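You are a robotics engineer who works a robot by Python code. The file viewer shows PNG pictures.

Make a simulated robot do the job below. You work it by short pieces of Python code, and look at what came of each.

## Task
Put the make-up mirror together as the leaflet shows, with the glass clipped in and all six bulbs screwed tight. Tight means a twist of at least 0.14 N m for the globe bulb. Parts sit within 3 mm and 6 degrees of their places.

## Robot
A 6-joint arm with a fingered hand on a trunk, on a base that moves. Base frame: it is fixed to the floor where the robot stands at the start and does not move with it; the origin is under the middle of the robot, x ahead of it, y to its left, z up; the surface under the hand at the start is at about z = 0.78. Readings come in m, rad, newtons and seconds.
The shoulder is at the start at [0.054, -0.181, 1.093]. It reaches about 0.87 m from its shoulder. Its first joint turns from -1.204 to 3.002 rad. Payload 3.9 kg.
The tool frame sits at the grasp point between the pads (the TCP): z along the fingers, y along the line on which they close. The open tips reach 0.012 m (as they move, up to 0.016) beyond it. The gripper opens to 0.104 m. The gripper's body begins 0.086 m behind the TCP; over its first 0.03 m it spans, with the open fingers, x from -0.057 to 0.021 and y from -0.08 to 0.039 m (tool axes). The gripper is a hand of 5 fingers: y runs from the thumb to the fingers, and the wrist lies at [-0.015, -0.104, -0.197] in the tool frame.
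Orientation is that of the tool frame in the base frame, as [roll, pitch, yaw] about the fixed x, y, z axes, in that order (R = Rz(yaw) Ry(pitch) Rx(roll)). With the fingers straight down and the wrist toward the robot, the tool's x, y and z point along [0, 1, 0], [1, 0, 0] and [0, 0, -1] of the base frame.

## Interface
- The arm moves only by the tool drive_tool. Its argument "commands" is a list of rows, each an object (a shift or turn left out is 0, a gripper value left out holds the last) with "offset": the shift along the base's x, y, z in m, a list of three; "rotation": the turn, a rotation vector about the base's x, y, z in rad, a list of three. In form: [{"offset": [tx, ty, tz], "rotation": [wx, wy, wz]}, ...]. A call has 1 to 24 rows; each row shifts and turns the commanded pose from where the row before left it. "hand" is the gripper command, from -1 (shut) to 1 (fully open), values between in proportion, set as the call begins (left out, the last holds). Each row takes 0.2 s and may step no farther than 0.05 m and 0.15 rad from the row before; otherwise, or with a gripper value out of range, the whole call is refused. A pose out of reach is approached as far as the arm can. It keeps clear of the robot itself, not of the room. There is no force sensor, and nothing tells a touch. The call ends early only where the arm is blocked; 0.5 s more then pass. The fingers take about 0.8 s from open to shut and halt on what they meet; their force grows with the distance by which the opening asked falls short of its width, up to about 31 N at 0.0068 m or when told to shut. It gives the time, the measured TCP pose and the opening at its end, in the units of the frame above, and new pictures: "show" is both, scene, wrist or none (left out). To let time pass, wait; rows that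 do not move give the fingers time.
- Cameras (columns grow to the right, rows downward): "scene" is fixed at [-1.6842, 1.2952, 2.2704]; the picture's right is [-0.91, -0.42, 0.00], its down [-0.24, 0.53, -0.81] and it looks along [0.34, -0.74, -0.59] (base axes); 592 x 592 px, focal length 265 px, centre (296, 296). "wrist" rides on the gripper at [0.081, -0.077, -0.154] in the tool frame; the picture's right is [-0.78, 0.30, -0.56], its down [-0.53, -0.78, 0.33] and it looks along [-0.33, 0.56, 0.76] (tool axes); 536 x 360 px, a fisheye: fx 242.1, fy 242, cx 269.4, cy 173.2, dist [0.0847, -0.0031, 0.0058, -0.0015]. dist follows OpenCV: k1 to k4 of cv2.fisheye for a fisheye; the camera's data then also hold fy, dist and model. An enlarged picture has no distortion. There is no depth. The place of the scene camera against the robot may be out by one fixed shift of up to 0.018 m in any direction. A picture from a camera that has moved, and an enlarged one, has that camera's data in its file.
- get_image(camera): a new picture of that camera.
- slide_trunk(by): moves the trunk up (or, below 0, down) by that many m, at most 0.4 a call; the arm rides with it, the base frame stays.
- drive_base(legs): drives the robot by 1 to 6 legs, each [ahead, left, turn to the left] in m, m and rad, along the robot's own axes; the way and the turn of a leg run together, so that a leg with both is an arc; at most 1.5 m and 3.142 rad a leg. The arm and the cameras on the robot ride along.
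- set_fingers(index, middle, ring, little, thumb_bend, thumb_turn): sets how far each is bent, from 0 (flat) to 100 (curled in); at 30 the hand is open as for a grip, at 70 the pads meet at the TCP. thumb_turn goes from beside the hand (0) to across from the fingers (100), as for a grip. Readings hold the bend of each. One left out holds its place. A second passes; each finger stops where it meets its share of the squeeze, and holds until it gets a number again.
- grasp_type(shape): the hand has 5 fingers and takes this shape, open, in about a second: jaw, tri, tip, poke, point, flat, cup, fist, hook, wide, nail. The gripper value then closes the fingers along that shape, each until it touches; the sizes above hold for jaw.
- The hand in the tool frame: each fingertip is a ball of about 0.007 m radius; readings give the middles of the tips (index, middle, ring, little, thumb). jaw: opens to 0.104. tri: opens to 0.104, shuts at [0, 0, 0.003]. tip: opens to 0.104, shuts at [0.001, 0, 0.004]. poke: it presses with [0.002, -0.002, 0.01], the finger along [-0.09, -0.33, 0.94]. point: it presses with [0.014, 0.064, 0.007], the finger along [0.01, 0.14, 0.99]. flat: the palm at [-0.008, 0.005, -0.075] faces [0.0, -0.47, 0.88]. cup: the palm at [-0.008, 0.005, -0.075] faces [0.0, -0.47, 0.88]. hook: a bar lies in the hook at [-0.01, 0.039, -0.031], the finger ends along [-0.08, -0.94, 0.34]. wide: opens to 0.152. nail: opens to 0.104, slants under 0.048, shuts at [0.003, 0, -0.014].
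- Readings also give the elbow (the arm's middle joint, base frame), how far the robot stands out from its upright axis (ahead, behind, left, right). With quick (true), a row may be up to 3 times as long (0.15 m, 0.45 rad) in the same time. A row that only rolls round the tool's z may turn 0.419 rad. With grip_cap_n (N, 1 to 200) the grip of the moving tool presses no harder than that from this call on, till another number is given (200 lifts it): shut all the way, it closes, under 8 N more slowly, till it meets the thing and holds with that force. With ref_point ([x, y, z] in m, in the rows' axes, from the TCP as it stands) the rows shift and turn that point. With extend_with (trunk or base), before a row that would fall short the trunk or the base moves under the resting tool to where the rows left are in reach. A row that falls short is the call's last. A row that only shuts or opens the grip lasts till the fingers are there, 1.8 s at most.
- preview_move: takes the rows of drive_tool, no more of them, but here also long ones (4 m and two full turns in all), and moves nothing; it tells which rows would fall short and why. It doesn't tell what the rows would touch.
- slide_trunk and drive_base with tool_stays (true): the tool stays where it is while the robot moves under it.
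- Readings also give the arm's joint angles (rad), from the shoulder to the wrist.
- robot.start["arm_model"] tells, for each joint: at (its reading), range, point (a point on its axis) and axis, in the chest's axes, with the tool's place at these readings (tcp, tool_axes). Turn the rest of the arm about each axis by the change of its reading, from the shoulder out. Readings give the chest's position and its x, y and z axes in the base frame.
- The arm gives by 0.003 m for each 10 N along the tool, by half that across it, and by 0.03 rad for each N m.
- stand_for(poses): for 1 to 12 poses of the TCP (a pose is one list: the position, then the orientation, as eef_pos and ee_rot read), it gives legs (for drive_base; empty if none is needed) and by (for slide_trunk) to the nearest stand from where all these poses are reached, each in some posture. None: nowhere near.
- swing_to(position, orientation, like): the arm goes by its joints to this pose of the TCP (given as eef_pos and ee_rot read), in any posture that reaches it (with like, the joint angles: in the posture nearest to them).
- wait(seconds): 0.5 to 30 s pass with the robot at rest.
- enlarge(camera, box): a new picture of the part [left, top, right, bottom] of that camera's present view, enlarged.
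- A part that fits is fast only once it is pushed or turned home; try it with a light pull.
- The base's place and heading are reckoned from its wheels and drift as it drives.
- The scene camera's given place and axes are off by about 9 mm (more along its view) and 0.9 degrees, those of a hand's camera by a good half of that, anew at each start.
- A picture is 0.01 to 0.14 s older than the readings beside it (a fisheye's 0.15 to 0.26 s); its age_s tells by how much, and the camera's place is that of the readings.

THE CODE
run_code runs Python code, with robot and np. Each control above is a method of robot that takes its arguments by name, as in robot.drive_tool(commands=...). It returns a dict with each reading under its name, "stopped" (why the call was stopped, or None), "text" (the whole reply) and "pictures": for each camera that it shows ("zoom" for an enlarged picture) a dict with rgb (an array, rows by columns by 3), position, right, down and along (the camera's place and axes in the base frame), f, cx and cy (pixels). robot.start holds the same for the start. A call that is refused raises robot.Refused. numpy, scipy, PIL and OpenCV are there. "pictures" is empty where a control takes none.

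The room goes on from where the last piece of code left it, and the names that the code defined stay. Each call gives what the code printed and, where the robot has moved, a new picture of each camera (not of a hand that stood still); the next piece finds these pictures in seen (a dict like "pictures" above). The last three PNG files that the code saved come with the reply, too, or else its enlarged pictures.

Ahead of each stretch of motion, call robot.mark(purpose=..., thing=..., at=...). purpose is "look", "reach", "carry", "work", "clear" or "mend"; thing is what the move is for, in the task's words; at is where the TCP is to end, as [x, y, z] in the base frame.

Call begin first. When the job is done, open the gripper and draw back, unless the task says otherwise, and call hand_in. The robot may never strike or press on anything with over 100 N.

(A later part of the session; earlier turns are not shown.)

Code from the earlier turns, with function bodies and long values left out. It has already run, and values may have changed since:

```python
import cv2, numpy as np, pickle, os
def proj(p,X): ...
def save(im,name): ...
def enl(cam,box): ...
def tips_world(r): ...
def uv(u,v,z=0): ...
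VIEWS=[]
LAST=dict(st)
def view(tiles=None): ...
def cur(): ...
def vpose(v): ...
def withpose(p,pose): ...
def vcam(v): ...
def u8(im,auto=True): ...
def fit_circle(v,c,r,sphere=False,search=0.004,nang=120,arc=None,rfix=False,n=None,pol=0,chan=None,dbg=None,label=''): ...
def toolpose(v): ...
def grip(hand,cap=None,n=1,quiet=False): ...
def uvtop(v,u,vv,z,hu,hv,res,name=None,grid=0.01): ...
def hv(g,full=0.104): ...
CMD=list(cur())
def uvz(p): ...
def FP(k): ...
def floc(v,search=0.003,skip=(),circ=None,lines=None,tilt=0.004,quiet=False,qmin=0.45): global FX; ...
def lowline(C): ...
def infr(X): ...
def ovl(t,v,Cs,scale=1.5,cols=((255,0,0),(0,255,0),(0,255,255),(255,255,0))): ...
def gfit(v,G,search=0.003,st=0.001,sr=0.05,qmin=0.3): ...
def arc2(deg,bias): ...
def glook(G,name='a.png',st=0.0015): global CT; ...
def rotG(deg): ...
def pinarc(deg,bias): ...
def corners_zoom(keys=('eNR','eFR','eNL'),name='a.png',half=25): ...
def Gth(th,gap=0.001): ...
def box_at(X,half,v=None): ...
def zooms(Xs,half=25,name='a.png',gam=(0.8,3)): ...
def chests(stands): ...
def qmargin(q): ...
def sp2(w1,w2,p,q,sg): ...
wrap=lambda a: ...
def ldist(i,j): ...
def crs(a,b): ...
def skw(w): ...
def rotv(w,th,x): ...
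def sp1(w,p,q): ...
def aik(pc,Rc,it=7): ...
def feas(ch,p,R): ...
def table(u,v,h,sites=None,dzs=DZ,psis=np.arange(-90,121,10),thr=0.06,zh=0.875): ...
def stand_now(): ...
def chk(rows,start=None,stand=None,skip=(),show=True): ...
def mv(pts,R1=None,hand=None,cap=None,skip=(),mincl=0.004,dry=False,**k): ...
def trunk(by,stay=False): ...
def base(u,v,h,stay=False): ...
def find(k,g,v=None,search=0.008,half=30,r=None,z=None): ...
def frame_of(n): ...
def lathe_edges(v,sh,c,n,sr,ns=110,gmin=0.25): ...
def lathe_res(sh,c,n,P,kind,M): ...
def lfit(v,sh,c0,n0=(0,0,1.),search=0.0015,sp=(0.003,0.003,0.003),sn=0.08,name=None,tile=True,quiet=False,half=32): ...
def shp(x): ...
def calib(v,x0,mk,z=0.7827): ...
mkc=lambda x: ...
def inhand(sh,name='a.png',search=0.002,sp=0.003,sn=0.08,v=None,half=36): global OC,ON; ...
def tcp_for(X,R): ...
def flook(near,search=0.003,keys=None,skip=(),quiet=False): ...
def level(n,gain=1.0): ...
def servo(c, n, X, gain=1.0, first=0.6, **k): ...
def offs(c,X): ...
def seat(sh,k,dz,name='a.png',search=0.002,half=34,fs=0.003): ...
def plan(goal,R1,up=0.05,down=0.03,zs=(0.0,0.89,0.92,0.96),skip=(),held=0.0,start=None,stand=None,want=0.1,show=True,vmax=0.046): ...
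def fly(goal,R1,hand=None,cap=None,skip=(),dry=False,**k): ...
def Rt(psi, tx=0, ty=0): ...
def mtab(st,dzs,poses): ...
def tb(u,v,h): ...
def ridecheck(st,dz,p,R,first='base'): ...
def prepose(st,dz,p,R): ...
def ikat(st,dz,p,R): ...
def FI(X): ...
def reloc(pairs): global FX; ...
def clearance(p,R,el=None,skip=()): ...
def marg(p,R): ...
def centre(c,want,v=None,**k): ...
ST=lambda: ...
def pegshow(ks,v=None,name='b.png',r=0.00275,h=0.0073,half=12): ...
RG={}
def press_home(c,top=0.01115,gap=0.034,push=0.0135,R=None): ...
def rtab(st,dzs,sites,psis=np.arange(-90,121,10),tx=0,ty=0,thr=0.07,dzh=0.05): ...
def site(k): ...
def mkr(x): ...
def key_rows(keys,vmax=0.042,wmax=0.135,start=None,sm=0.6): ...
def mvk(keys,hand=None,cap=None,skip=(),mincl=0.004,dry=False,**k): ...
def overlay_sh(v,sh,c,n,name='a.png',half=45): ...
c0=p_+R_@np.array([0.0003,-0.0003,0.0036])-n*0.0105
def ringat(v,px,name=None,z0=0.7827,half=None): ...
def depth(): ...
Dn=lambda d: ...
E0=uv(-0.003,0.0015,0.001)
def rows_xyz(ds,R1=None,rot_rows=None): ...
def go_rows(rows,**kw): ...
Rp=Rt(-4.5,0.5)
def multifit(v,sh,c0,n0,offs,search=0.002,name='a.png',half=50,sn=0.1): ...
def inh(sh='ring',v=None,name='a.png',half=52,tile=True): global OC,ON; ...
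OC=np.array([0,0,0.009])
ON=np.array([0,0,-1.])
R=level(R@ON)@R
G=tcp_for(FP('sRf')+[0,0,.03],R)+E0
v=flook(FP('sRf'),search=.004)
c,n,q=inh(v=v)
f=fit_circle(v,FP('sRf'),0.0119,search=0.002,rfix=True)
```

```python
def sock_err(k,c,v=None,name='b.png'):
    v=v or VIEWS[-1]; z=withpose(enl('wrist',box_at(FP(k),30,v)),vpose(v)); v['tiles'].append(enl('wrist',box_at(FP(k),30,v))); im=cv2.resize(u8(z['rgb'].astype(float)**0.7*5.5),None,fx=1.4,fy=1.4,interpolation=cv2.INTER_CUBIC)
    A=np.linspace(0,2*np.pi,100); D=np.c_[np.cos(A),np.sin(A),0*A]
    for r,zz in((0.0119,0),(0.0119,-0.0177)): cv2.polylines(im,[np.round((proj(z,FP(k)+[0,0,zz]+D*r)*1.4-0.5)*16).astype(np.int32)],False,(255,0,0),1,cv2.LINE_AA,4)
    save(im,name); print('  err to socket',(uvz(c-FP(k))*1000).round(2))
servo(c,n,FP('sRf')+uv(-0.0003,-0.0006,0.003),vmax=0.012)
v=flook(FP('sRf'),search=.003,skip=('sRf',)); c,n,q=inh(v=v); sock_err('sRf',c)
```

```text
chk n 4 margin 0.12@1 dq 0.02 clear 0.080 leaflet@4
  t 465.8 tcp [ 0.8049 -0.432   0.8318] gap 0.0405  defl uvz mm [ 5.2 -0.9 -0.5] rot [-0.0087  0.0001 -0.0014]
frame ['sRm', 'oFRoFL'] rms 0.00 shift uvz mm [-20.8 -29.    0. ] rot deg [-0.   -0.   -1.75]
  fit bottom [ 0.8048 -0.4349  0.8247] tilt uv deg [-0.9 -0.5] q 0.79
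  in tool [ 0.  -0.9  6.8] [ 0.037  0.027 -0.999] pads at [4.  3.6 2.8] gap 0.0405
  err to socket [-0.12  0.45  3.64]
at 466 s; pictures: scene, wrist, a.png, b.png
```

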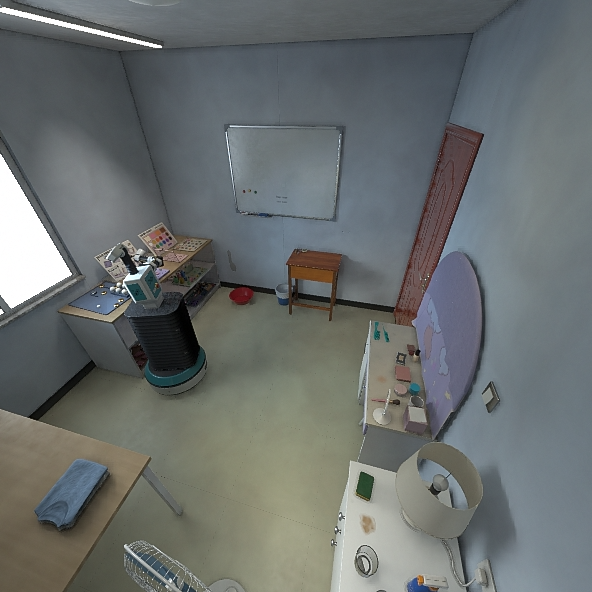

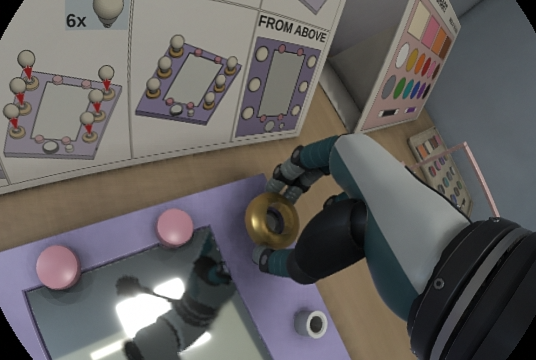

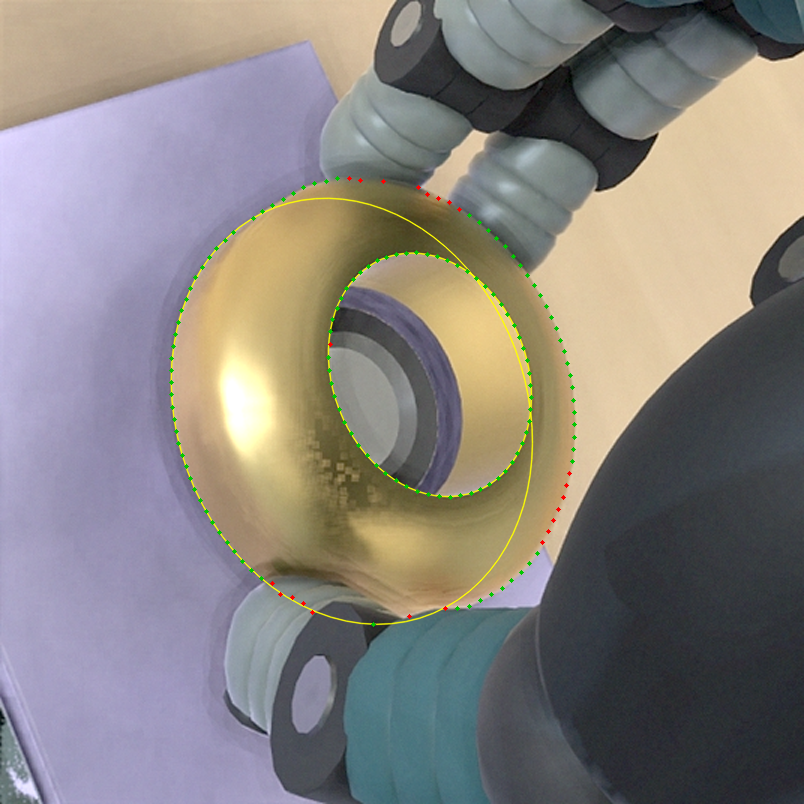

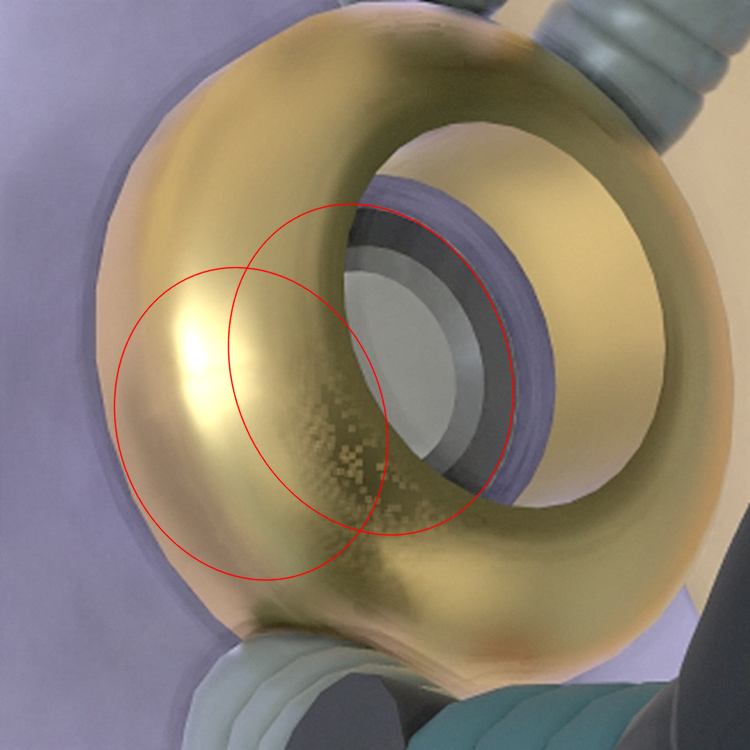

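```python
robot.mark(purpose='work',thing='collar',at=[float(x) for x in CMD[0]-[0,0,.016]])
mv(CMD[0]+uv(0,-0.0003,-0.0155),vmax=0.005)
c,n,q=inh(name='b.png'); print((uvz(c-FP('sRf'))*1000+[0,0,17.7]).round(1))
grip(hv(0.053),quiet=True); c,n,q=seat('ring','sRf',0.0177,half=50,search=0.003)
```

```text
chk n 5 margin 0.16@0 dq 0.01 clear 0.073 leaflet@5
  t 467.3 tcp [ 0.8037 -0.4336  0.8163] gap 0.0405  defl uvz mm [ 4.  -2.2 -0.5] rot [-0.0087  0.0001 -0.0014]
  fit bottom [ 0.8049 -0.4341  0.8111] tilt uv deg [-2.1 -1. ] q 0.78
  in tool [ 0.5 -0.3  6.5] [ 0.017  0.021 -1.   ] pads at [3.1 3.3 3.2] gap 0.0405
[-0.   1.3  7.7]
frame ['sRf', 'sRm', 'oFRoFL'] rms 0.17 shift uvz mm [-19.9 -27.8   0.6] rot deg [-0.04 -0.11 -1.87]
  fit bottom [ 0.8055 -0.4346  0.8042] tilt uv deg [-0.1  0. ] q 0.86
  seat: du 0.00 dv -0.23 dz 0.00 mm, tilt 0.0 deg
at 469 s; pictures: scene, wrist, b.png, a.png
```

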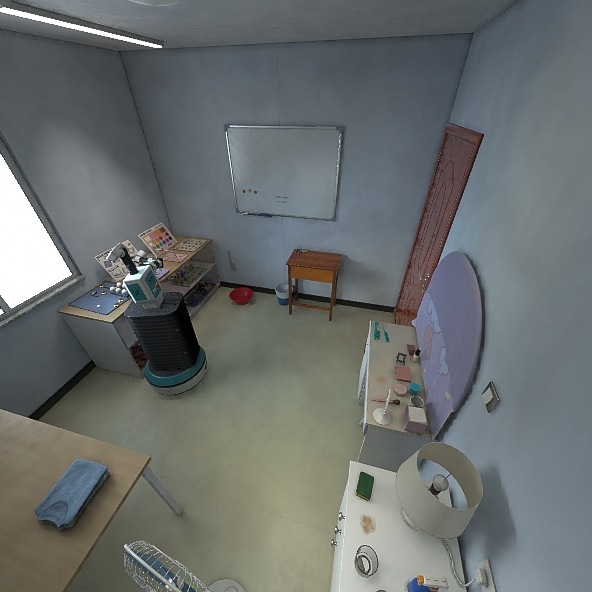

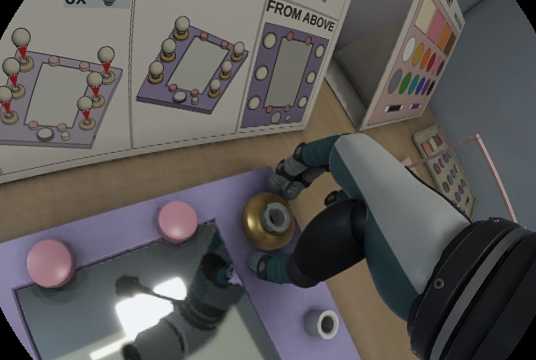

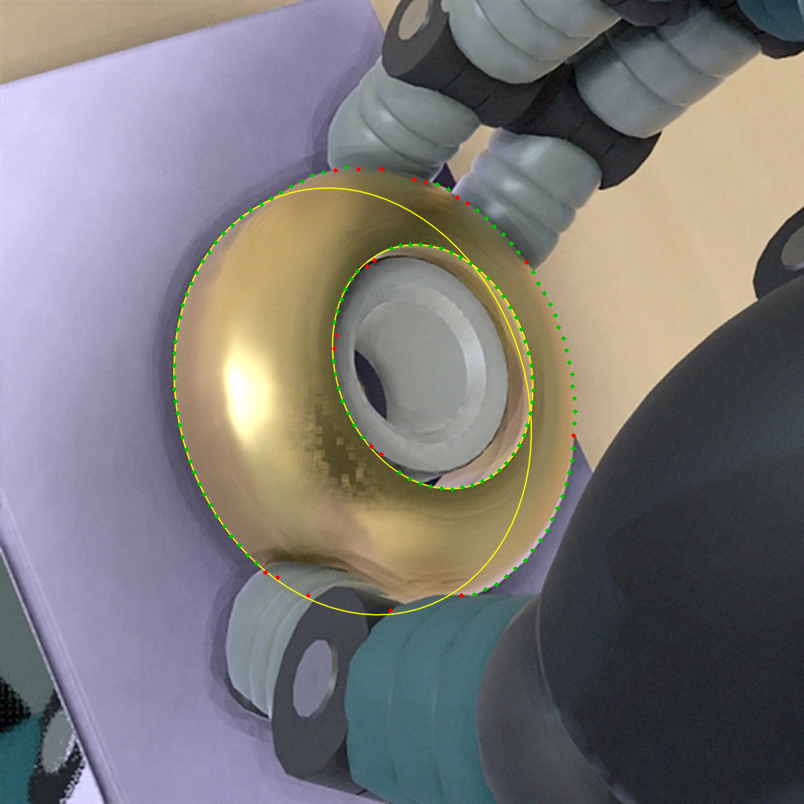

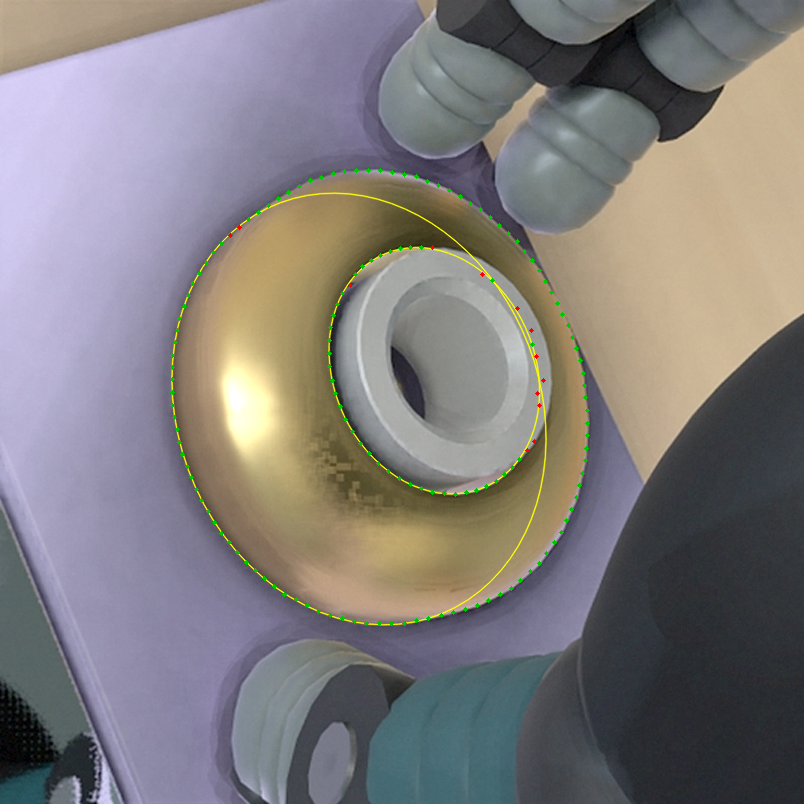

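```python
def press_ring(c,push=0.0105,R=None):
    p_,R_=toolpose(VIEWS[-1]); R=CMD[1] if R is None else R; d=c+[0,0,0.0262]-p_+R[:,1]*0.0003
    mv([CMD[0]+[0,0,d[2]*0.85],CMD[0]+d],R,vmax=0.012,blend=0.002); z0=cur()[0][2]-CMD[0][2]
    go_rows(rows_xyz([[0,0,0],[0,0,-push*0.3],[0,0,-push*0.4],[0,0,-push*0.3]]),hand=hv(0.028),grip_cap_n=20); print('  force about %.0f N'%((cur()[0][2]-CMD[0][2]-z0)*3300))
press_ring(c,R=Rt(-50,1),push=0.012); view(); zooms([FP('sRf')],half=45,name='b.png'); print(LAST['fingertips'])
```

```text
chk n 2 margin 0.21@0 dq 0.08 clear 0.073 leaflet@0
  t 470.1 tcp [ 0.8042 -0.4324  0.8279] gap 0.0533  defl uvz mm [ 2.9 -0.9 -2. ] rot [ 0.0027 -0.0003 -0.0026]
  chk n 4 margin 0.26@0 dq 0.01 clear 0.072 leaflet@4
  t 472.0 tcp [ 0.8044 -0.4339  0.8261] gap 0.0285  defl uvz mm [ 3.1 -2.5  8.2] rot [-0.0112 -0.0055  0.0024]
  force about 34 N
[[0.0078, 0.0215, 0.0041], [-0.0078, 0.0171, 0.0008], [-0.0249, -0.0071, -0.0562], [-0.0357, -0.0076, -0.0616], [0.0004, -0.0228, 0.0029]]
at 472 s; pictures: scene, wrist, b.png
```

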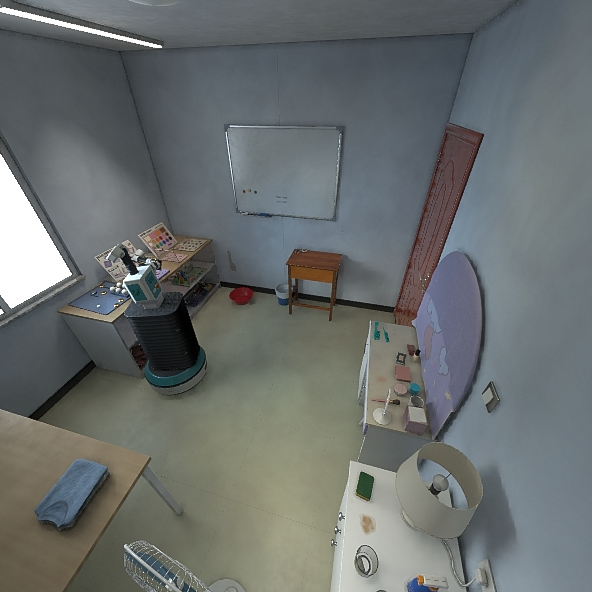

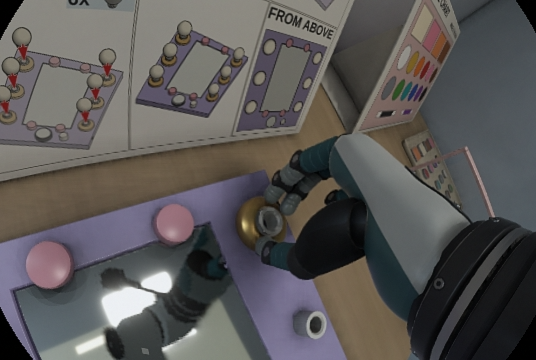

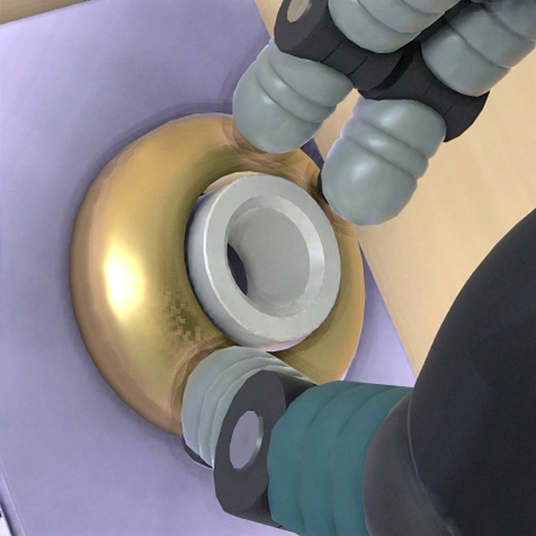

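```python
mv(CMD[0]+[0,0,0.0105],vmax=0.011)
go_rows(rows_xyz([[0,0,0],[0,0,0],[0,0,-0.005],[0,0,-0.0055]]),hand=hv(0.053))
grip(hv(0.040),2.5,n=2,quiet=True); c,n,q=seat('ring','sRf',0.0177,half=50,name='b.png'); p_,R_=toolpose(VIEWS[-1]); OC,ON=(c-p_)@R_,n@R_; print(OC*1000,depth(),LAST['finger_gap'])
mv(CMD[0]+[0,0,0.0065],vmax=0.004)
c,n,q=seat('ring','sRf',0.0177,half=50,search=0.004); p_,R_=toolpose(VIEWS[-1]); OC,ON=(c-p_)@R_,n@R_; print(OC*1000,depth(),LAST['finger_gap'])
```

```text
chk n 1 margin 0.26@1 dq 0.02 clear 0.072 leaflet@0
  t 472.8 tcp [ 0.8048 -0.432   0.8269] gap 0.0287  defl uvz mm [ 3.5 -0.5 -1.5] rot [ 0.0008  0.002  -0.0006]
  chk n 4 margin 0.26@0 dq 0.01 clear 0.072 leaflet@4
  t 474.7 tcp [ 0.8047 -0.4334  0.8173] gap 0.051  defl uvz mm [ 3.3 -1.9 -0.6] rot [ 0.0008  0.002  -0.0006]
frame ['sRf', 'sRm', 'oNRoFR', 'oFRoFL'] rms 0.10 shift uvz mm [-19.  -28.1  -0.3] rot deg [ 0.01 -0.07 -1.88]
  fit bottom [ 0.8057 -0.4341  0.8034] tilt uv deg [-0.4  0.5] q 0.64
  seat: du -0.67 dv 0.60 dz 0.25 mm, tilt 0.6 deg
[ 0.0146 -0.6121 13.0945] [ 9.8  8.9 10.6] 0.0433
  chk n 2 margin 0.27@2 dq 0.01 clear 0.073 leaflet@0
  t 476.6 tcp [ 0.804  -0.4326  0.8239] gap 0.0432  defl uvz mm [ 2.7 -1.2 -0.5] rot [ 0.0008  0.002  -0.0006]
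frame ['sRm', 'oFRoFL'] rms 0.06 shift uvz mm [-19.3 -26.5   1.9] rot deg [-0.04 -0.02 -1.93]
  fit bottom [ 0.8053 -0.4327  0.8121] tilt uv deg [-0.6  0.1] q 0.71
  seat: du -0.82 dv 0.41 dz 6.74 mm, tilt 0.6 deg
[ 0.2494 -0.8808 12.5814] [ 8.3  8.5 10. ] 0.0432
at 477 s; pictures: scene, wrist, b.png, a.png
```

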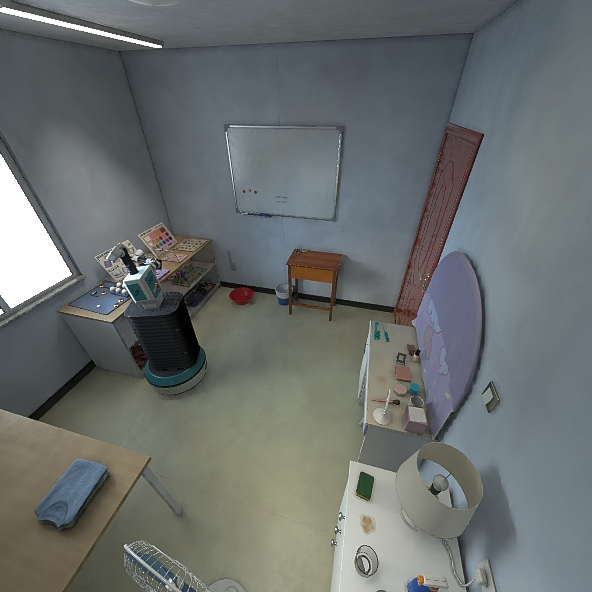

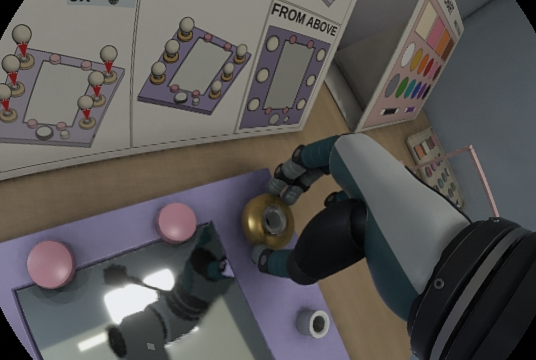

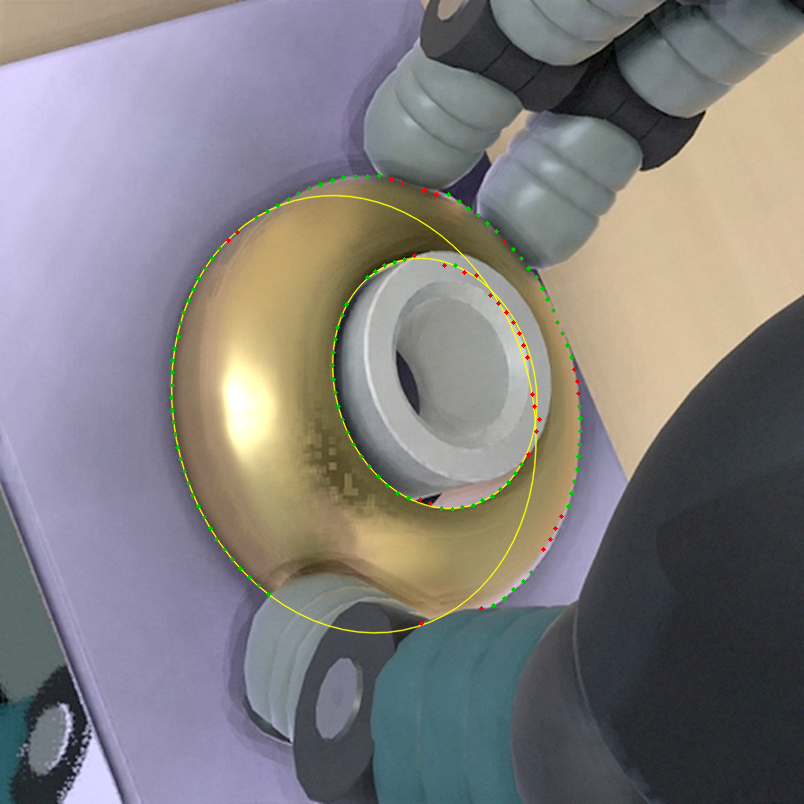

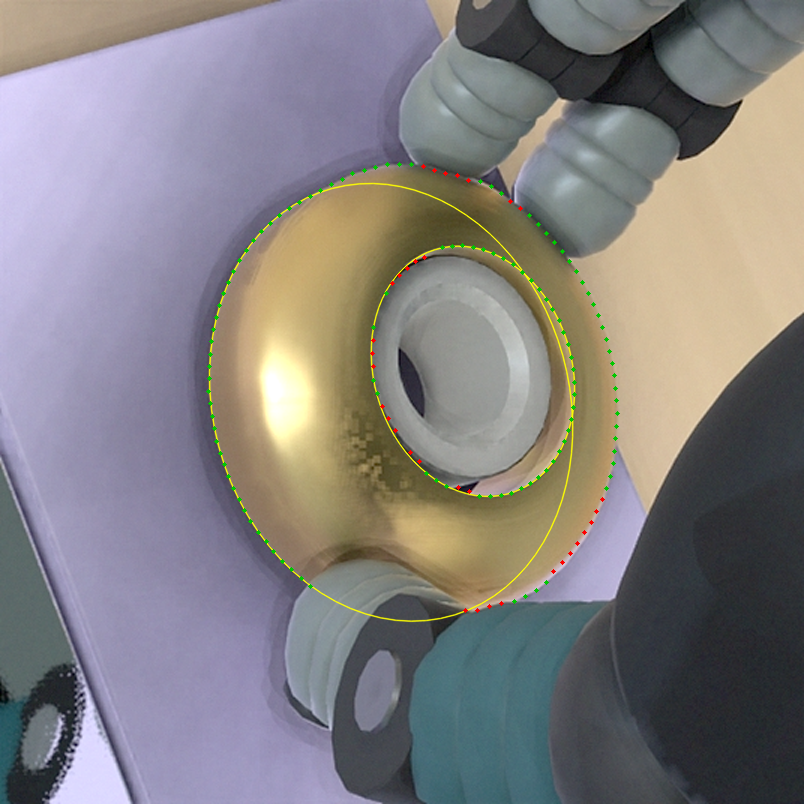

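```python
mv(CMD[0]+[0,0,-0.007],vmax=0.005); grip(hv(0.054),10,quiet=True)
robot.mark(purpose='clear',thing='collar',at=[float(x) for x in CMD[0]+[0,0,.04]])
mv(CMD[0]+[0,0,0.04],vmax=0.025); seat('ring','sRf',0.0177,half=50,name='b.png')
c=uv(1.002,-0.049,0.7827); Rd=Rt(-12,14,0); T=c+uv(-0.012,0,0.052); print(marg(c+[0,0,0.022],Rd),clearance(c+[0,0,0.022],Rd))
robot.mark(purpose='reach',thing='collar',at=[float(c[0]),float(c[1]),0.806])
mvk([(uv(0.84,-0.25,0.872),Rt(-38,3)),(uv(0.9,-0.07,0.868),Rt(-20,10)),(T,Rd,0.03)],hand=-1,cap=8)
v=view(); X=c+[0,0,0.0139]; RG['rB']=c=ringat(v,proj(vcam(v),X),name='a.png')
```

```text
chk n 2 margin 0.27@0 dq 0.01 clear 0.072 leaflet@2
  t 477.4 tcp [ 0.804  -0.434   0.8156] gap 0.0432  defl uvz mm [ 2.7 -2.6 -1.8] rot [ 0.0008  0.002  -0.0006]
  chk n 2 margin 0.20@2 dq 0.05 clear 0.072 leaflet@0
  t 479.6 tcp [ 0.8047 -0.4327  0.8567] gap 0.0537  defl uvz mm [ 3.4 -1.3 -0.7] rot [ 0.0008  0.002  -0.0006]
frame ['sRf', 'sRm', 'oNRoFR', 'oFRoFL'] rms 0.17 shift uvz mm [-20.1 -28.2   1.2] rot deg [ 0.   -0.05 -1.91]
  fit bottom [ 0.8046 -0.4345  0.8048] tilt uv deg [-0.  -0.2] q 0.72
  seat: du -0.72 dv 0.38 dz 0.12 mm, tilt 0.2 deg
0.37 (np.float64(0.03785314722526582), 'sill')
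  chk n 14 margin 0.11@2 dq 0.16 clear 0.028 b3@14
  t 483.6 tcp [ 0.9948 -0.0514  0.8325] gap 0.0003  defl uvz mm [ 4.8 -2.4 -2.2] rot [-0.0061  0.      0.0042]
  fit bottom [ 1.0036 -0.0483  0.7842] tilt uv deg [ 0.  -0.1] q 0.70
at 484 s; pictures: scene, wrist, b.png, a.png
```

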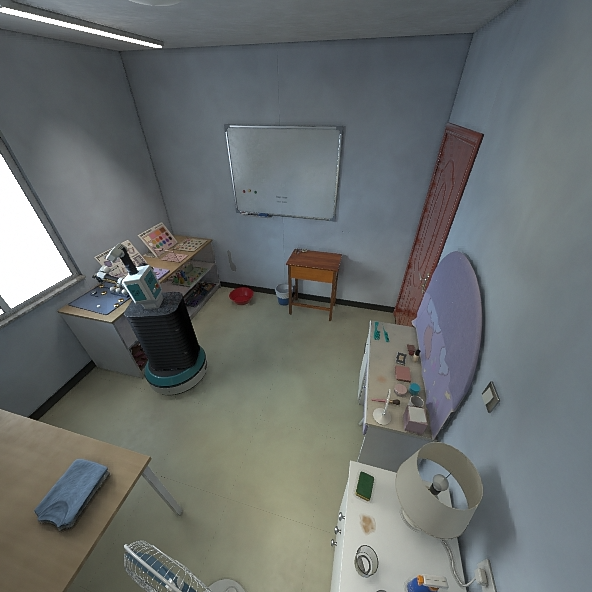

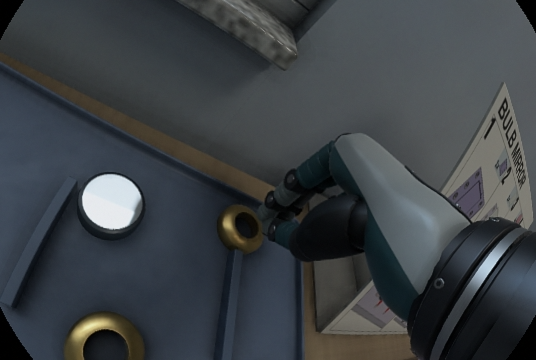

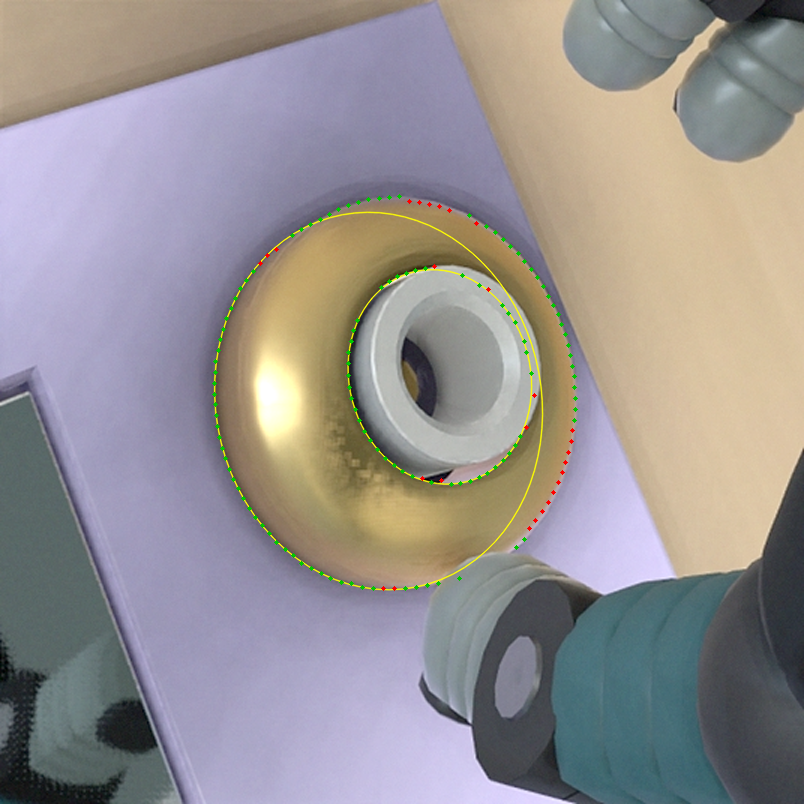

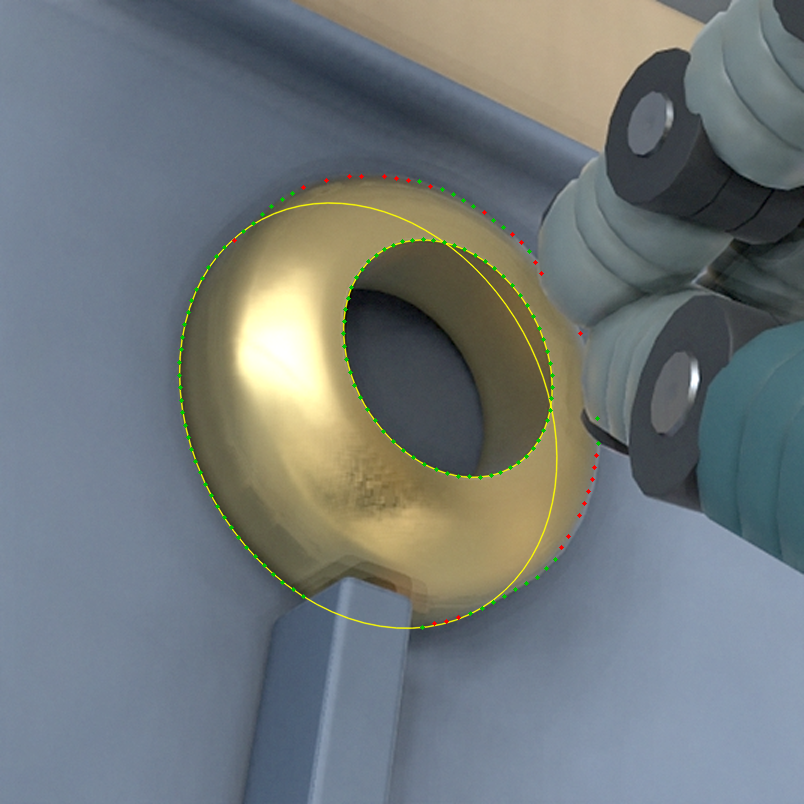

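```python
tp=tips_world(LAST)[[0,1]].mean(0); d=c+uv(0.001,0,0.0205)-tp; A=CMD[0]+d; tgt=uv(0.925,-0.003,c[2])
robot.mark(purpose='work',thing='collar',at=[float(x) for x in tgt+[0,0,0.024]])
mv([A+[0,0,0.008],A,A+uv(0.004,0.042,0),A+(tgt-c)+[0,0,0.0005]],vmax=0.011,blend=0.004)
v=view(); c,n,q=lfit(v,'ring',tgt,search=0.005,name='a.png',half=50)
Rp=Rt(-4.5,0.5); c0=np.r_[c[:2],0.7827]; E0=uv(-0.003,0.0015,0.001)
robot.mark(purpose='reach',thing='collar',at=[float(x) for x in c0+[0,0,0.0125]])
mv(CMD[0]+[0,0,0.014],vmax=0.014)
mv([c0+E0+[0,0,0.038],c0+E0+[0,0,0.022]],Rp,hand=hv(0.055),cap=10,vmax=0.008,blend=0.004,rot_span=(0,0.5))
v=view(); c,n,q=lfit(v,'ring',c0,search=0.004,name='a.png',half=50); p_,R_=toolpose(v); print(((c-p_)@R_*1000).round(1))
v['tiles']+=[enl('wrist',b) for b in([250,170,350,270],[260,100,360,200])]; uvtop(v,0.92,-0.02,c[2]+0.012,0.06,0.06,0.00016,name='b.png');
```

```text
chk n 15 margin 0.40@6 dq 0.08 clear 0.000 b3@12
Traceback (most recent call last):
  File "code330", line 3, in <module>
    mv([A+[0,0,0.008],A,A+uv(0.004,0.042,0),A+(tgt-c)+[0,0,0.0005]],vmax=0.011,blend=0.004)
    ~~^^^^^^^^^^^^^^^^^^^^^^^^^^^^^^^^^^^^^^^^^^^^^^^^^^^^^^^^^^^^^^^^^^^^^^^^^^^^^^^^^^^^^
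  File "code209", line 25, in mv
    if not t.startswith('every') or cl<mincl or (len(rows)>24 and m<0): raise RuntimeError('not moved: '+t[:200]+' clear %.3f'%cl)
                                                                        ^^^^^^^^^^^^^^^^^^^^^^^^^^^^^^^^^^^^^^^^^^^^^^^^^^^^^^^^^^
RuntimeError: not moved: every row is in reach clear 0.000
at 484 s; pictures: scene, wrist
```

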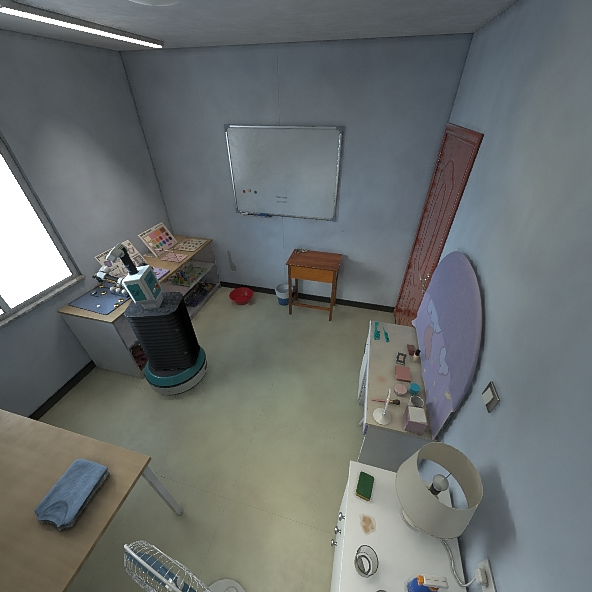

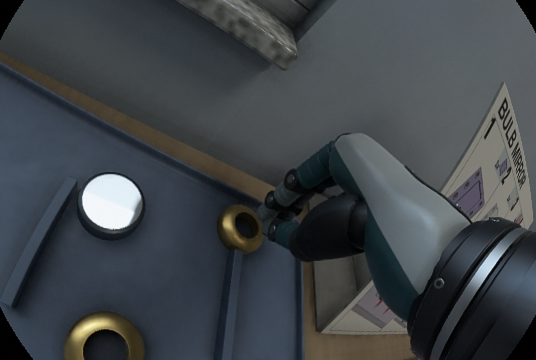

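```python
Rp=Rt(-4.5,0.5); R2=Rt(-5,3); sh_=(CMD[1]-R2)@np.array([0,0.001,0.0065])
mv([A+[0,0,0.008],A,A+uv(0.004,0.042,0)+sh_*0.3,A+(tgt-c)+sh_+[0,0,0.0005]],R2,vmax=0.011,blend=0.004,rot_span=(0.3,0.75))
v=view(); c,n,q=lfit(v,'ring',tgt,search=0.005,name='a.png',half=50)
c0=np.r_[c[:2],0.7827]; E0=uv(-0.003,0.0015,0.001)
robot.mark(purpose='reach',thing='collar',at=[float(x) for x in c0+[0,0,0.0125]])
mv(CMD[0]+[0,0,0.012],vmax=0.014)
mv([c0+E0+[0,0,0.036],c0+E0+[0,0,0.022]],Rp,hand=hv(0.055),cap=10,vmax=0.006,blend=0.004,rot_span=(0,0.5))
v=view(); c,n,q=lfit(v,'ring',c0,search=0.004,name='a.png',half=50); p_,R_=toolpose(v); print(((c-p_)@R_*1000).round(1))
v['tiles']+=[enl('wrist',b) for b in([250,170,350,270],[260,100,360,200])]; uvtop(v,0.92,-0.02,c[2]+0.012,0.06,0.06,0.00016,name='b.png');
```

```text
chk n 15 margin 0.38@6 dq 0.07 clear 0.019 b3@15
  t 487.1 tcp [ 0.9249 -0.0031  0.8097] gap 0.0003  defl uvz mm [ 5.2 -2.1 -0.9] rot [-0.0025 -0.005  -0.001 ]
  fit bottom [0.9206 0.0062 0.786 ] tilt uv deg [ 17.6 -29.5] q 0.13
  chk n 1 margin 0.63@0 dq 0.03 clear 0.019 b3@0
  t 487.8 tcp [ 0.9236 -0.0034  0.8224] gap 0.0003  defl uvz mm [ 3.9 -2.5 -0.2] rot [-0.0025 -0.005  -0.001 ]
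  chk n 5 margin 0.61@5 dq 0.02 clear 0.019 b3@5
  t 489.2 tcp [0.9211 0.0062 0.8052] gap 0.0548  defl uvz mm [ 3.5 -1.5 -0.5] rot [-0.0044 -0.0055  0.0053]
  fit bottom [0.9094 0.0189 0.806 ] tilt uv deg [2.4 4.5] q 0.18
[ 14.1 -13.2  -0.7]
at 489 s; pictures: scene, wrist, a.png, b.png
```

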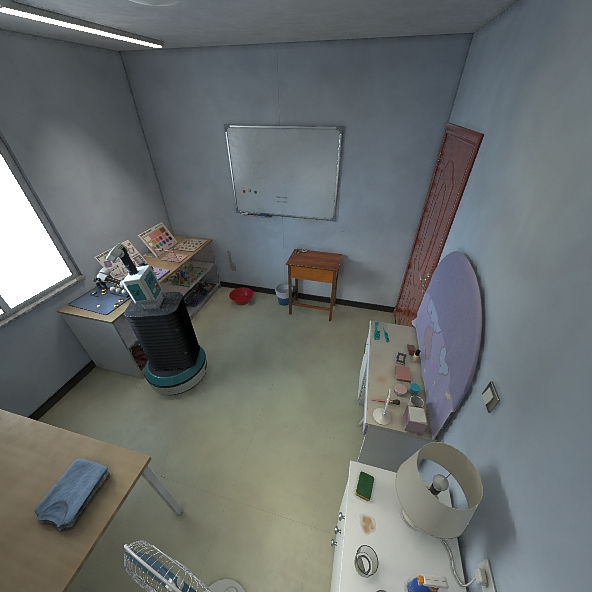

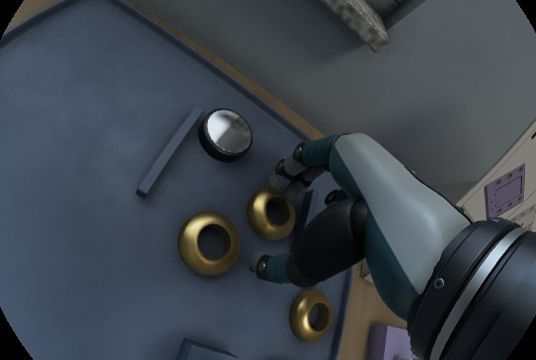

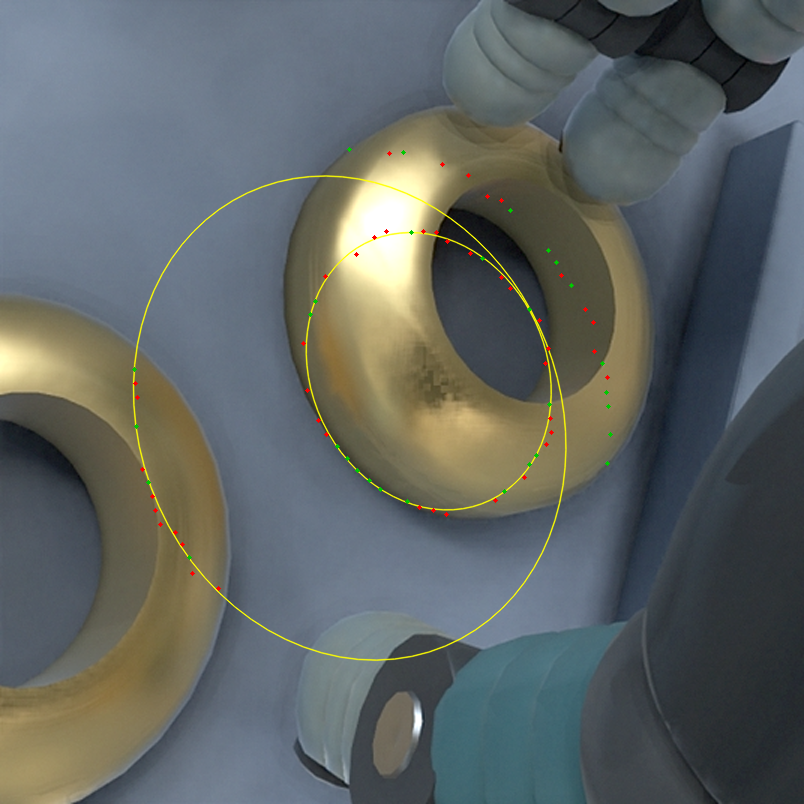

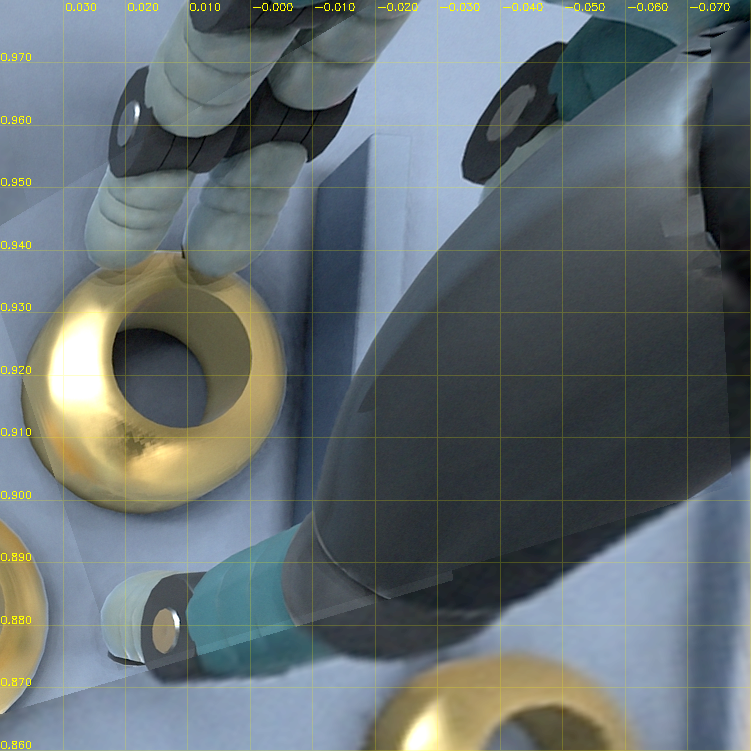

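```python
c=ringat(v,(276,211),name='a.png'); RG['rC']=ringat(v,(215,241)); RG['rD']=ringat(v,(318,316)); p_,R_=toolpose(v); print(((c-p_)@R_*1000).round(1))
uvtop(v,0.93,-0.02,c[2]+0.012,0.06,0.06,0.00016,name='b.png');
```

```text
fit bottom [ 0.9348 -0.0025  0.7817] tilt uv deg [-0.  -0.2] q 0.79
  fit bottom [0.8882 0.0432 0.7817] tilt uv deg [ 0.9 -0.6] q 0.80
  fit bottom [ 0.8579 -0.0703  0.7817] tilt uv deg [ 0.1 -0.2] q 0.86
[-5.4 13.4 23.8]
at 489 s; pictures: a.png, b.png
```

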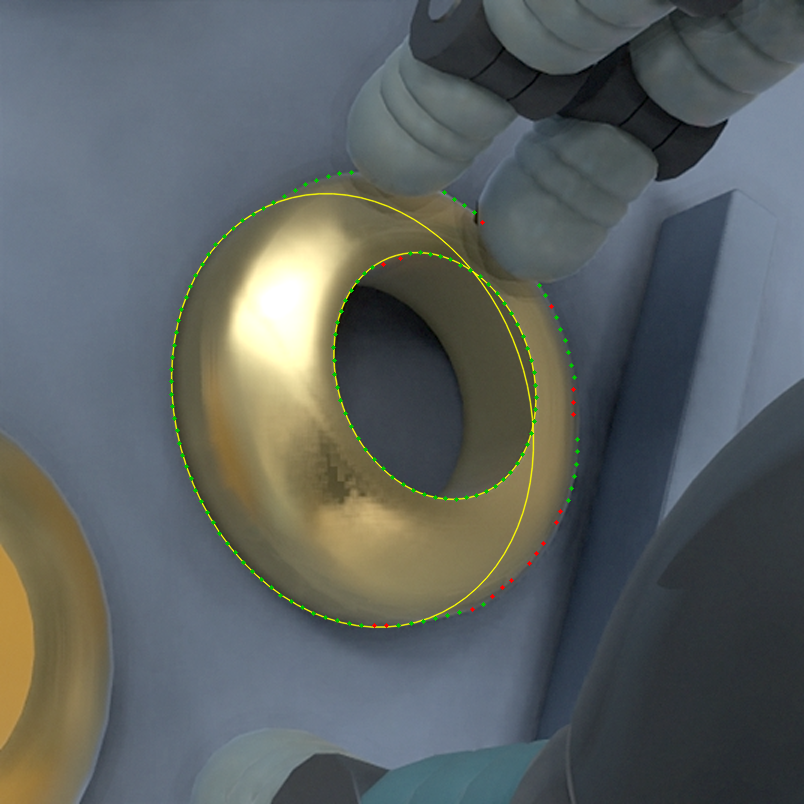

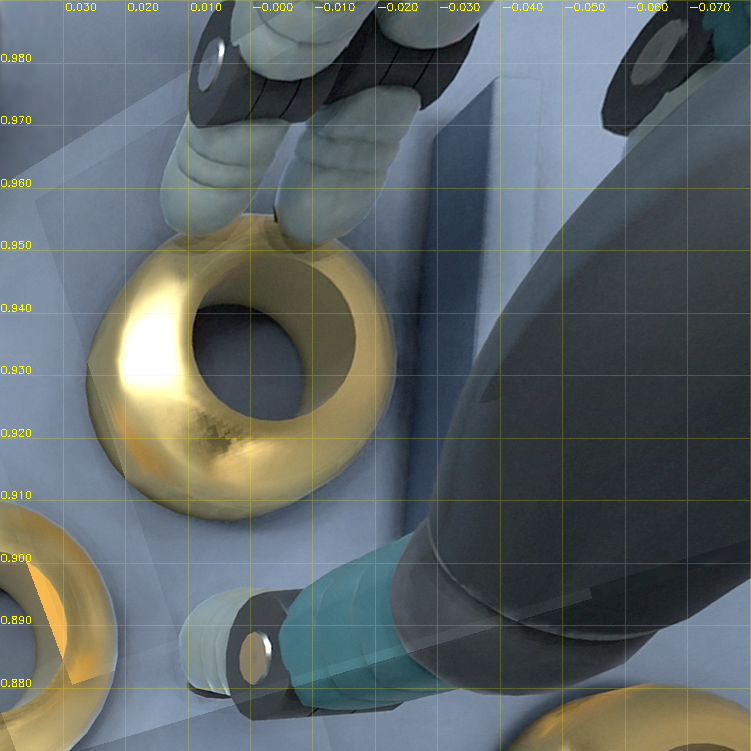

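```python
def ring_hop(c,RIB,R1=None,up_=0.025,first=0.1):
    global OC,ON
    p_,R_=toolpose(VIEWS[-1]); d=c-p_-R_@np.array([0,0.0005,0.0122])
    mv([CMD[0]+d*[1,1,first],CMD[0]+d],vmax=0.008,blend=0.003); grip(hv(0.040),10,n=2,quiet=True)
    OC=np.array([0,-0.0008,0.0126]); ON=np.array([0,0,-1.]); c1,n,q=inh(name=None)
    if q<0.35 or max(depth())>11.5: raise RuntimeError('bad first hold')
    d=(RIB-(c1 if np.linalg.norm((c1-c)[:2])>0.003 else (c+c1)/2))*[1,1,0]; k=max(3,int(np.ceil(np.linalg.norm(d)/0.03))+2); wt=np.r_[0.3,np.ones(k-2),0.7]; wt/=wt.sum(); dz=RIB[2]-c[2]+0.0035-up_
    ds=[[0,0,up_*0.42],[0,0,up_*0.58]]+[d*a for a in wt]+[[0,0,dz*0.7]]; ds[-2]=ds[-2]+[0,0,dz*0.3]
    go_rows(rows_xyz(ds,R1,rot_rows=list(range(1,len(ds)-1))))
    c2,n,q=inh(name='b.png'); print('  to rib',(uvz(c2-RIB)*1000).round(1)); return c2,q
RIB=uv(0.908,-0.0372,c[2]+0.012); robot.mark(purpose='carry',thing='collar',at=[float(x) for x in RIB+[0,0,0.012]])
c,q=ring_hop(c,RIB)
v=VIEWS[-1]; uvtop(v,0.915,-0.037,RIB[2],0.04,0.04,0.00014,name='a.png');
```

```text
chk n 5 margin 0.56@5 dq 0.03 clear 0.017 b3@5
  t 490.4 tcp [ 0.9343 -0.0009  0.7963] gap 0.0542  defl uvz mm [ 4.1 -2.2  2.1] rot [-0.0044 -0.0055  0.0053]
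  fit bottom [ 0.9322 -0.0023  0.7835] tilt uv deg [-0.2  0.1] q 0.81
  in tool [-0.1 -2.7 12.2] [-0.002  0.007 -1.   ] pads at [8.2 8.1 9.3] gap 0.0407
  chk n 7 margin 0.56@0 dq 0.05 clear 0.017 b3@0
  t 494.8 tcp [ 0.9087 -0.0352  0.8101] gap 0.04  defl uvz mm [ 4.  -1.8  0.4] rot [-0.0044 -0.0055  0.0053]
  fit bottom [ 0.9069 -0.0354  0.7977] tilt uv deg [-0.2 -0.2] q 0.73
  in tool [ 0.3 -2.7 12.1] [-0.006  0.01  -1.   ] pads at [7.7 8.6 9.1] gap 0.04
  to rib [-1.1  1.8  4. ]
at 495 s; pictures: scene, wrist, b.png, a.png
```

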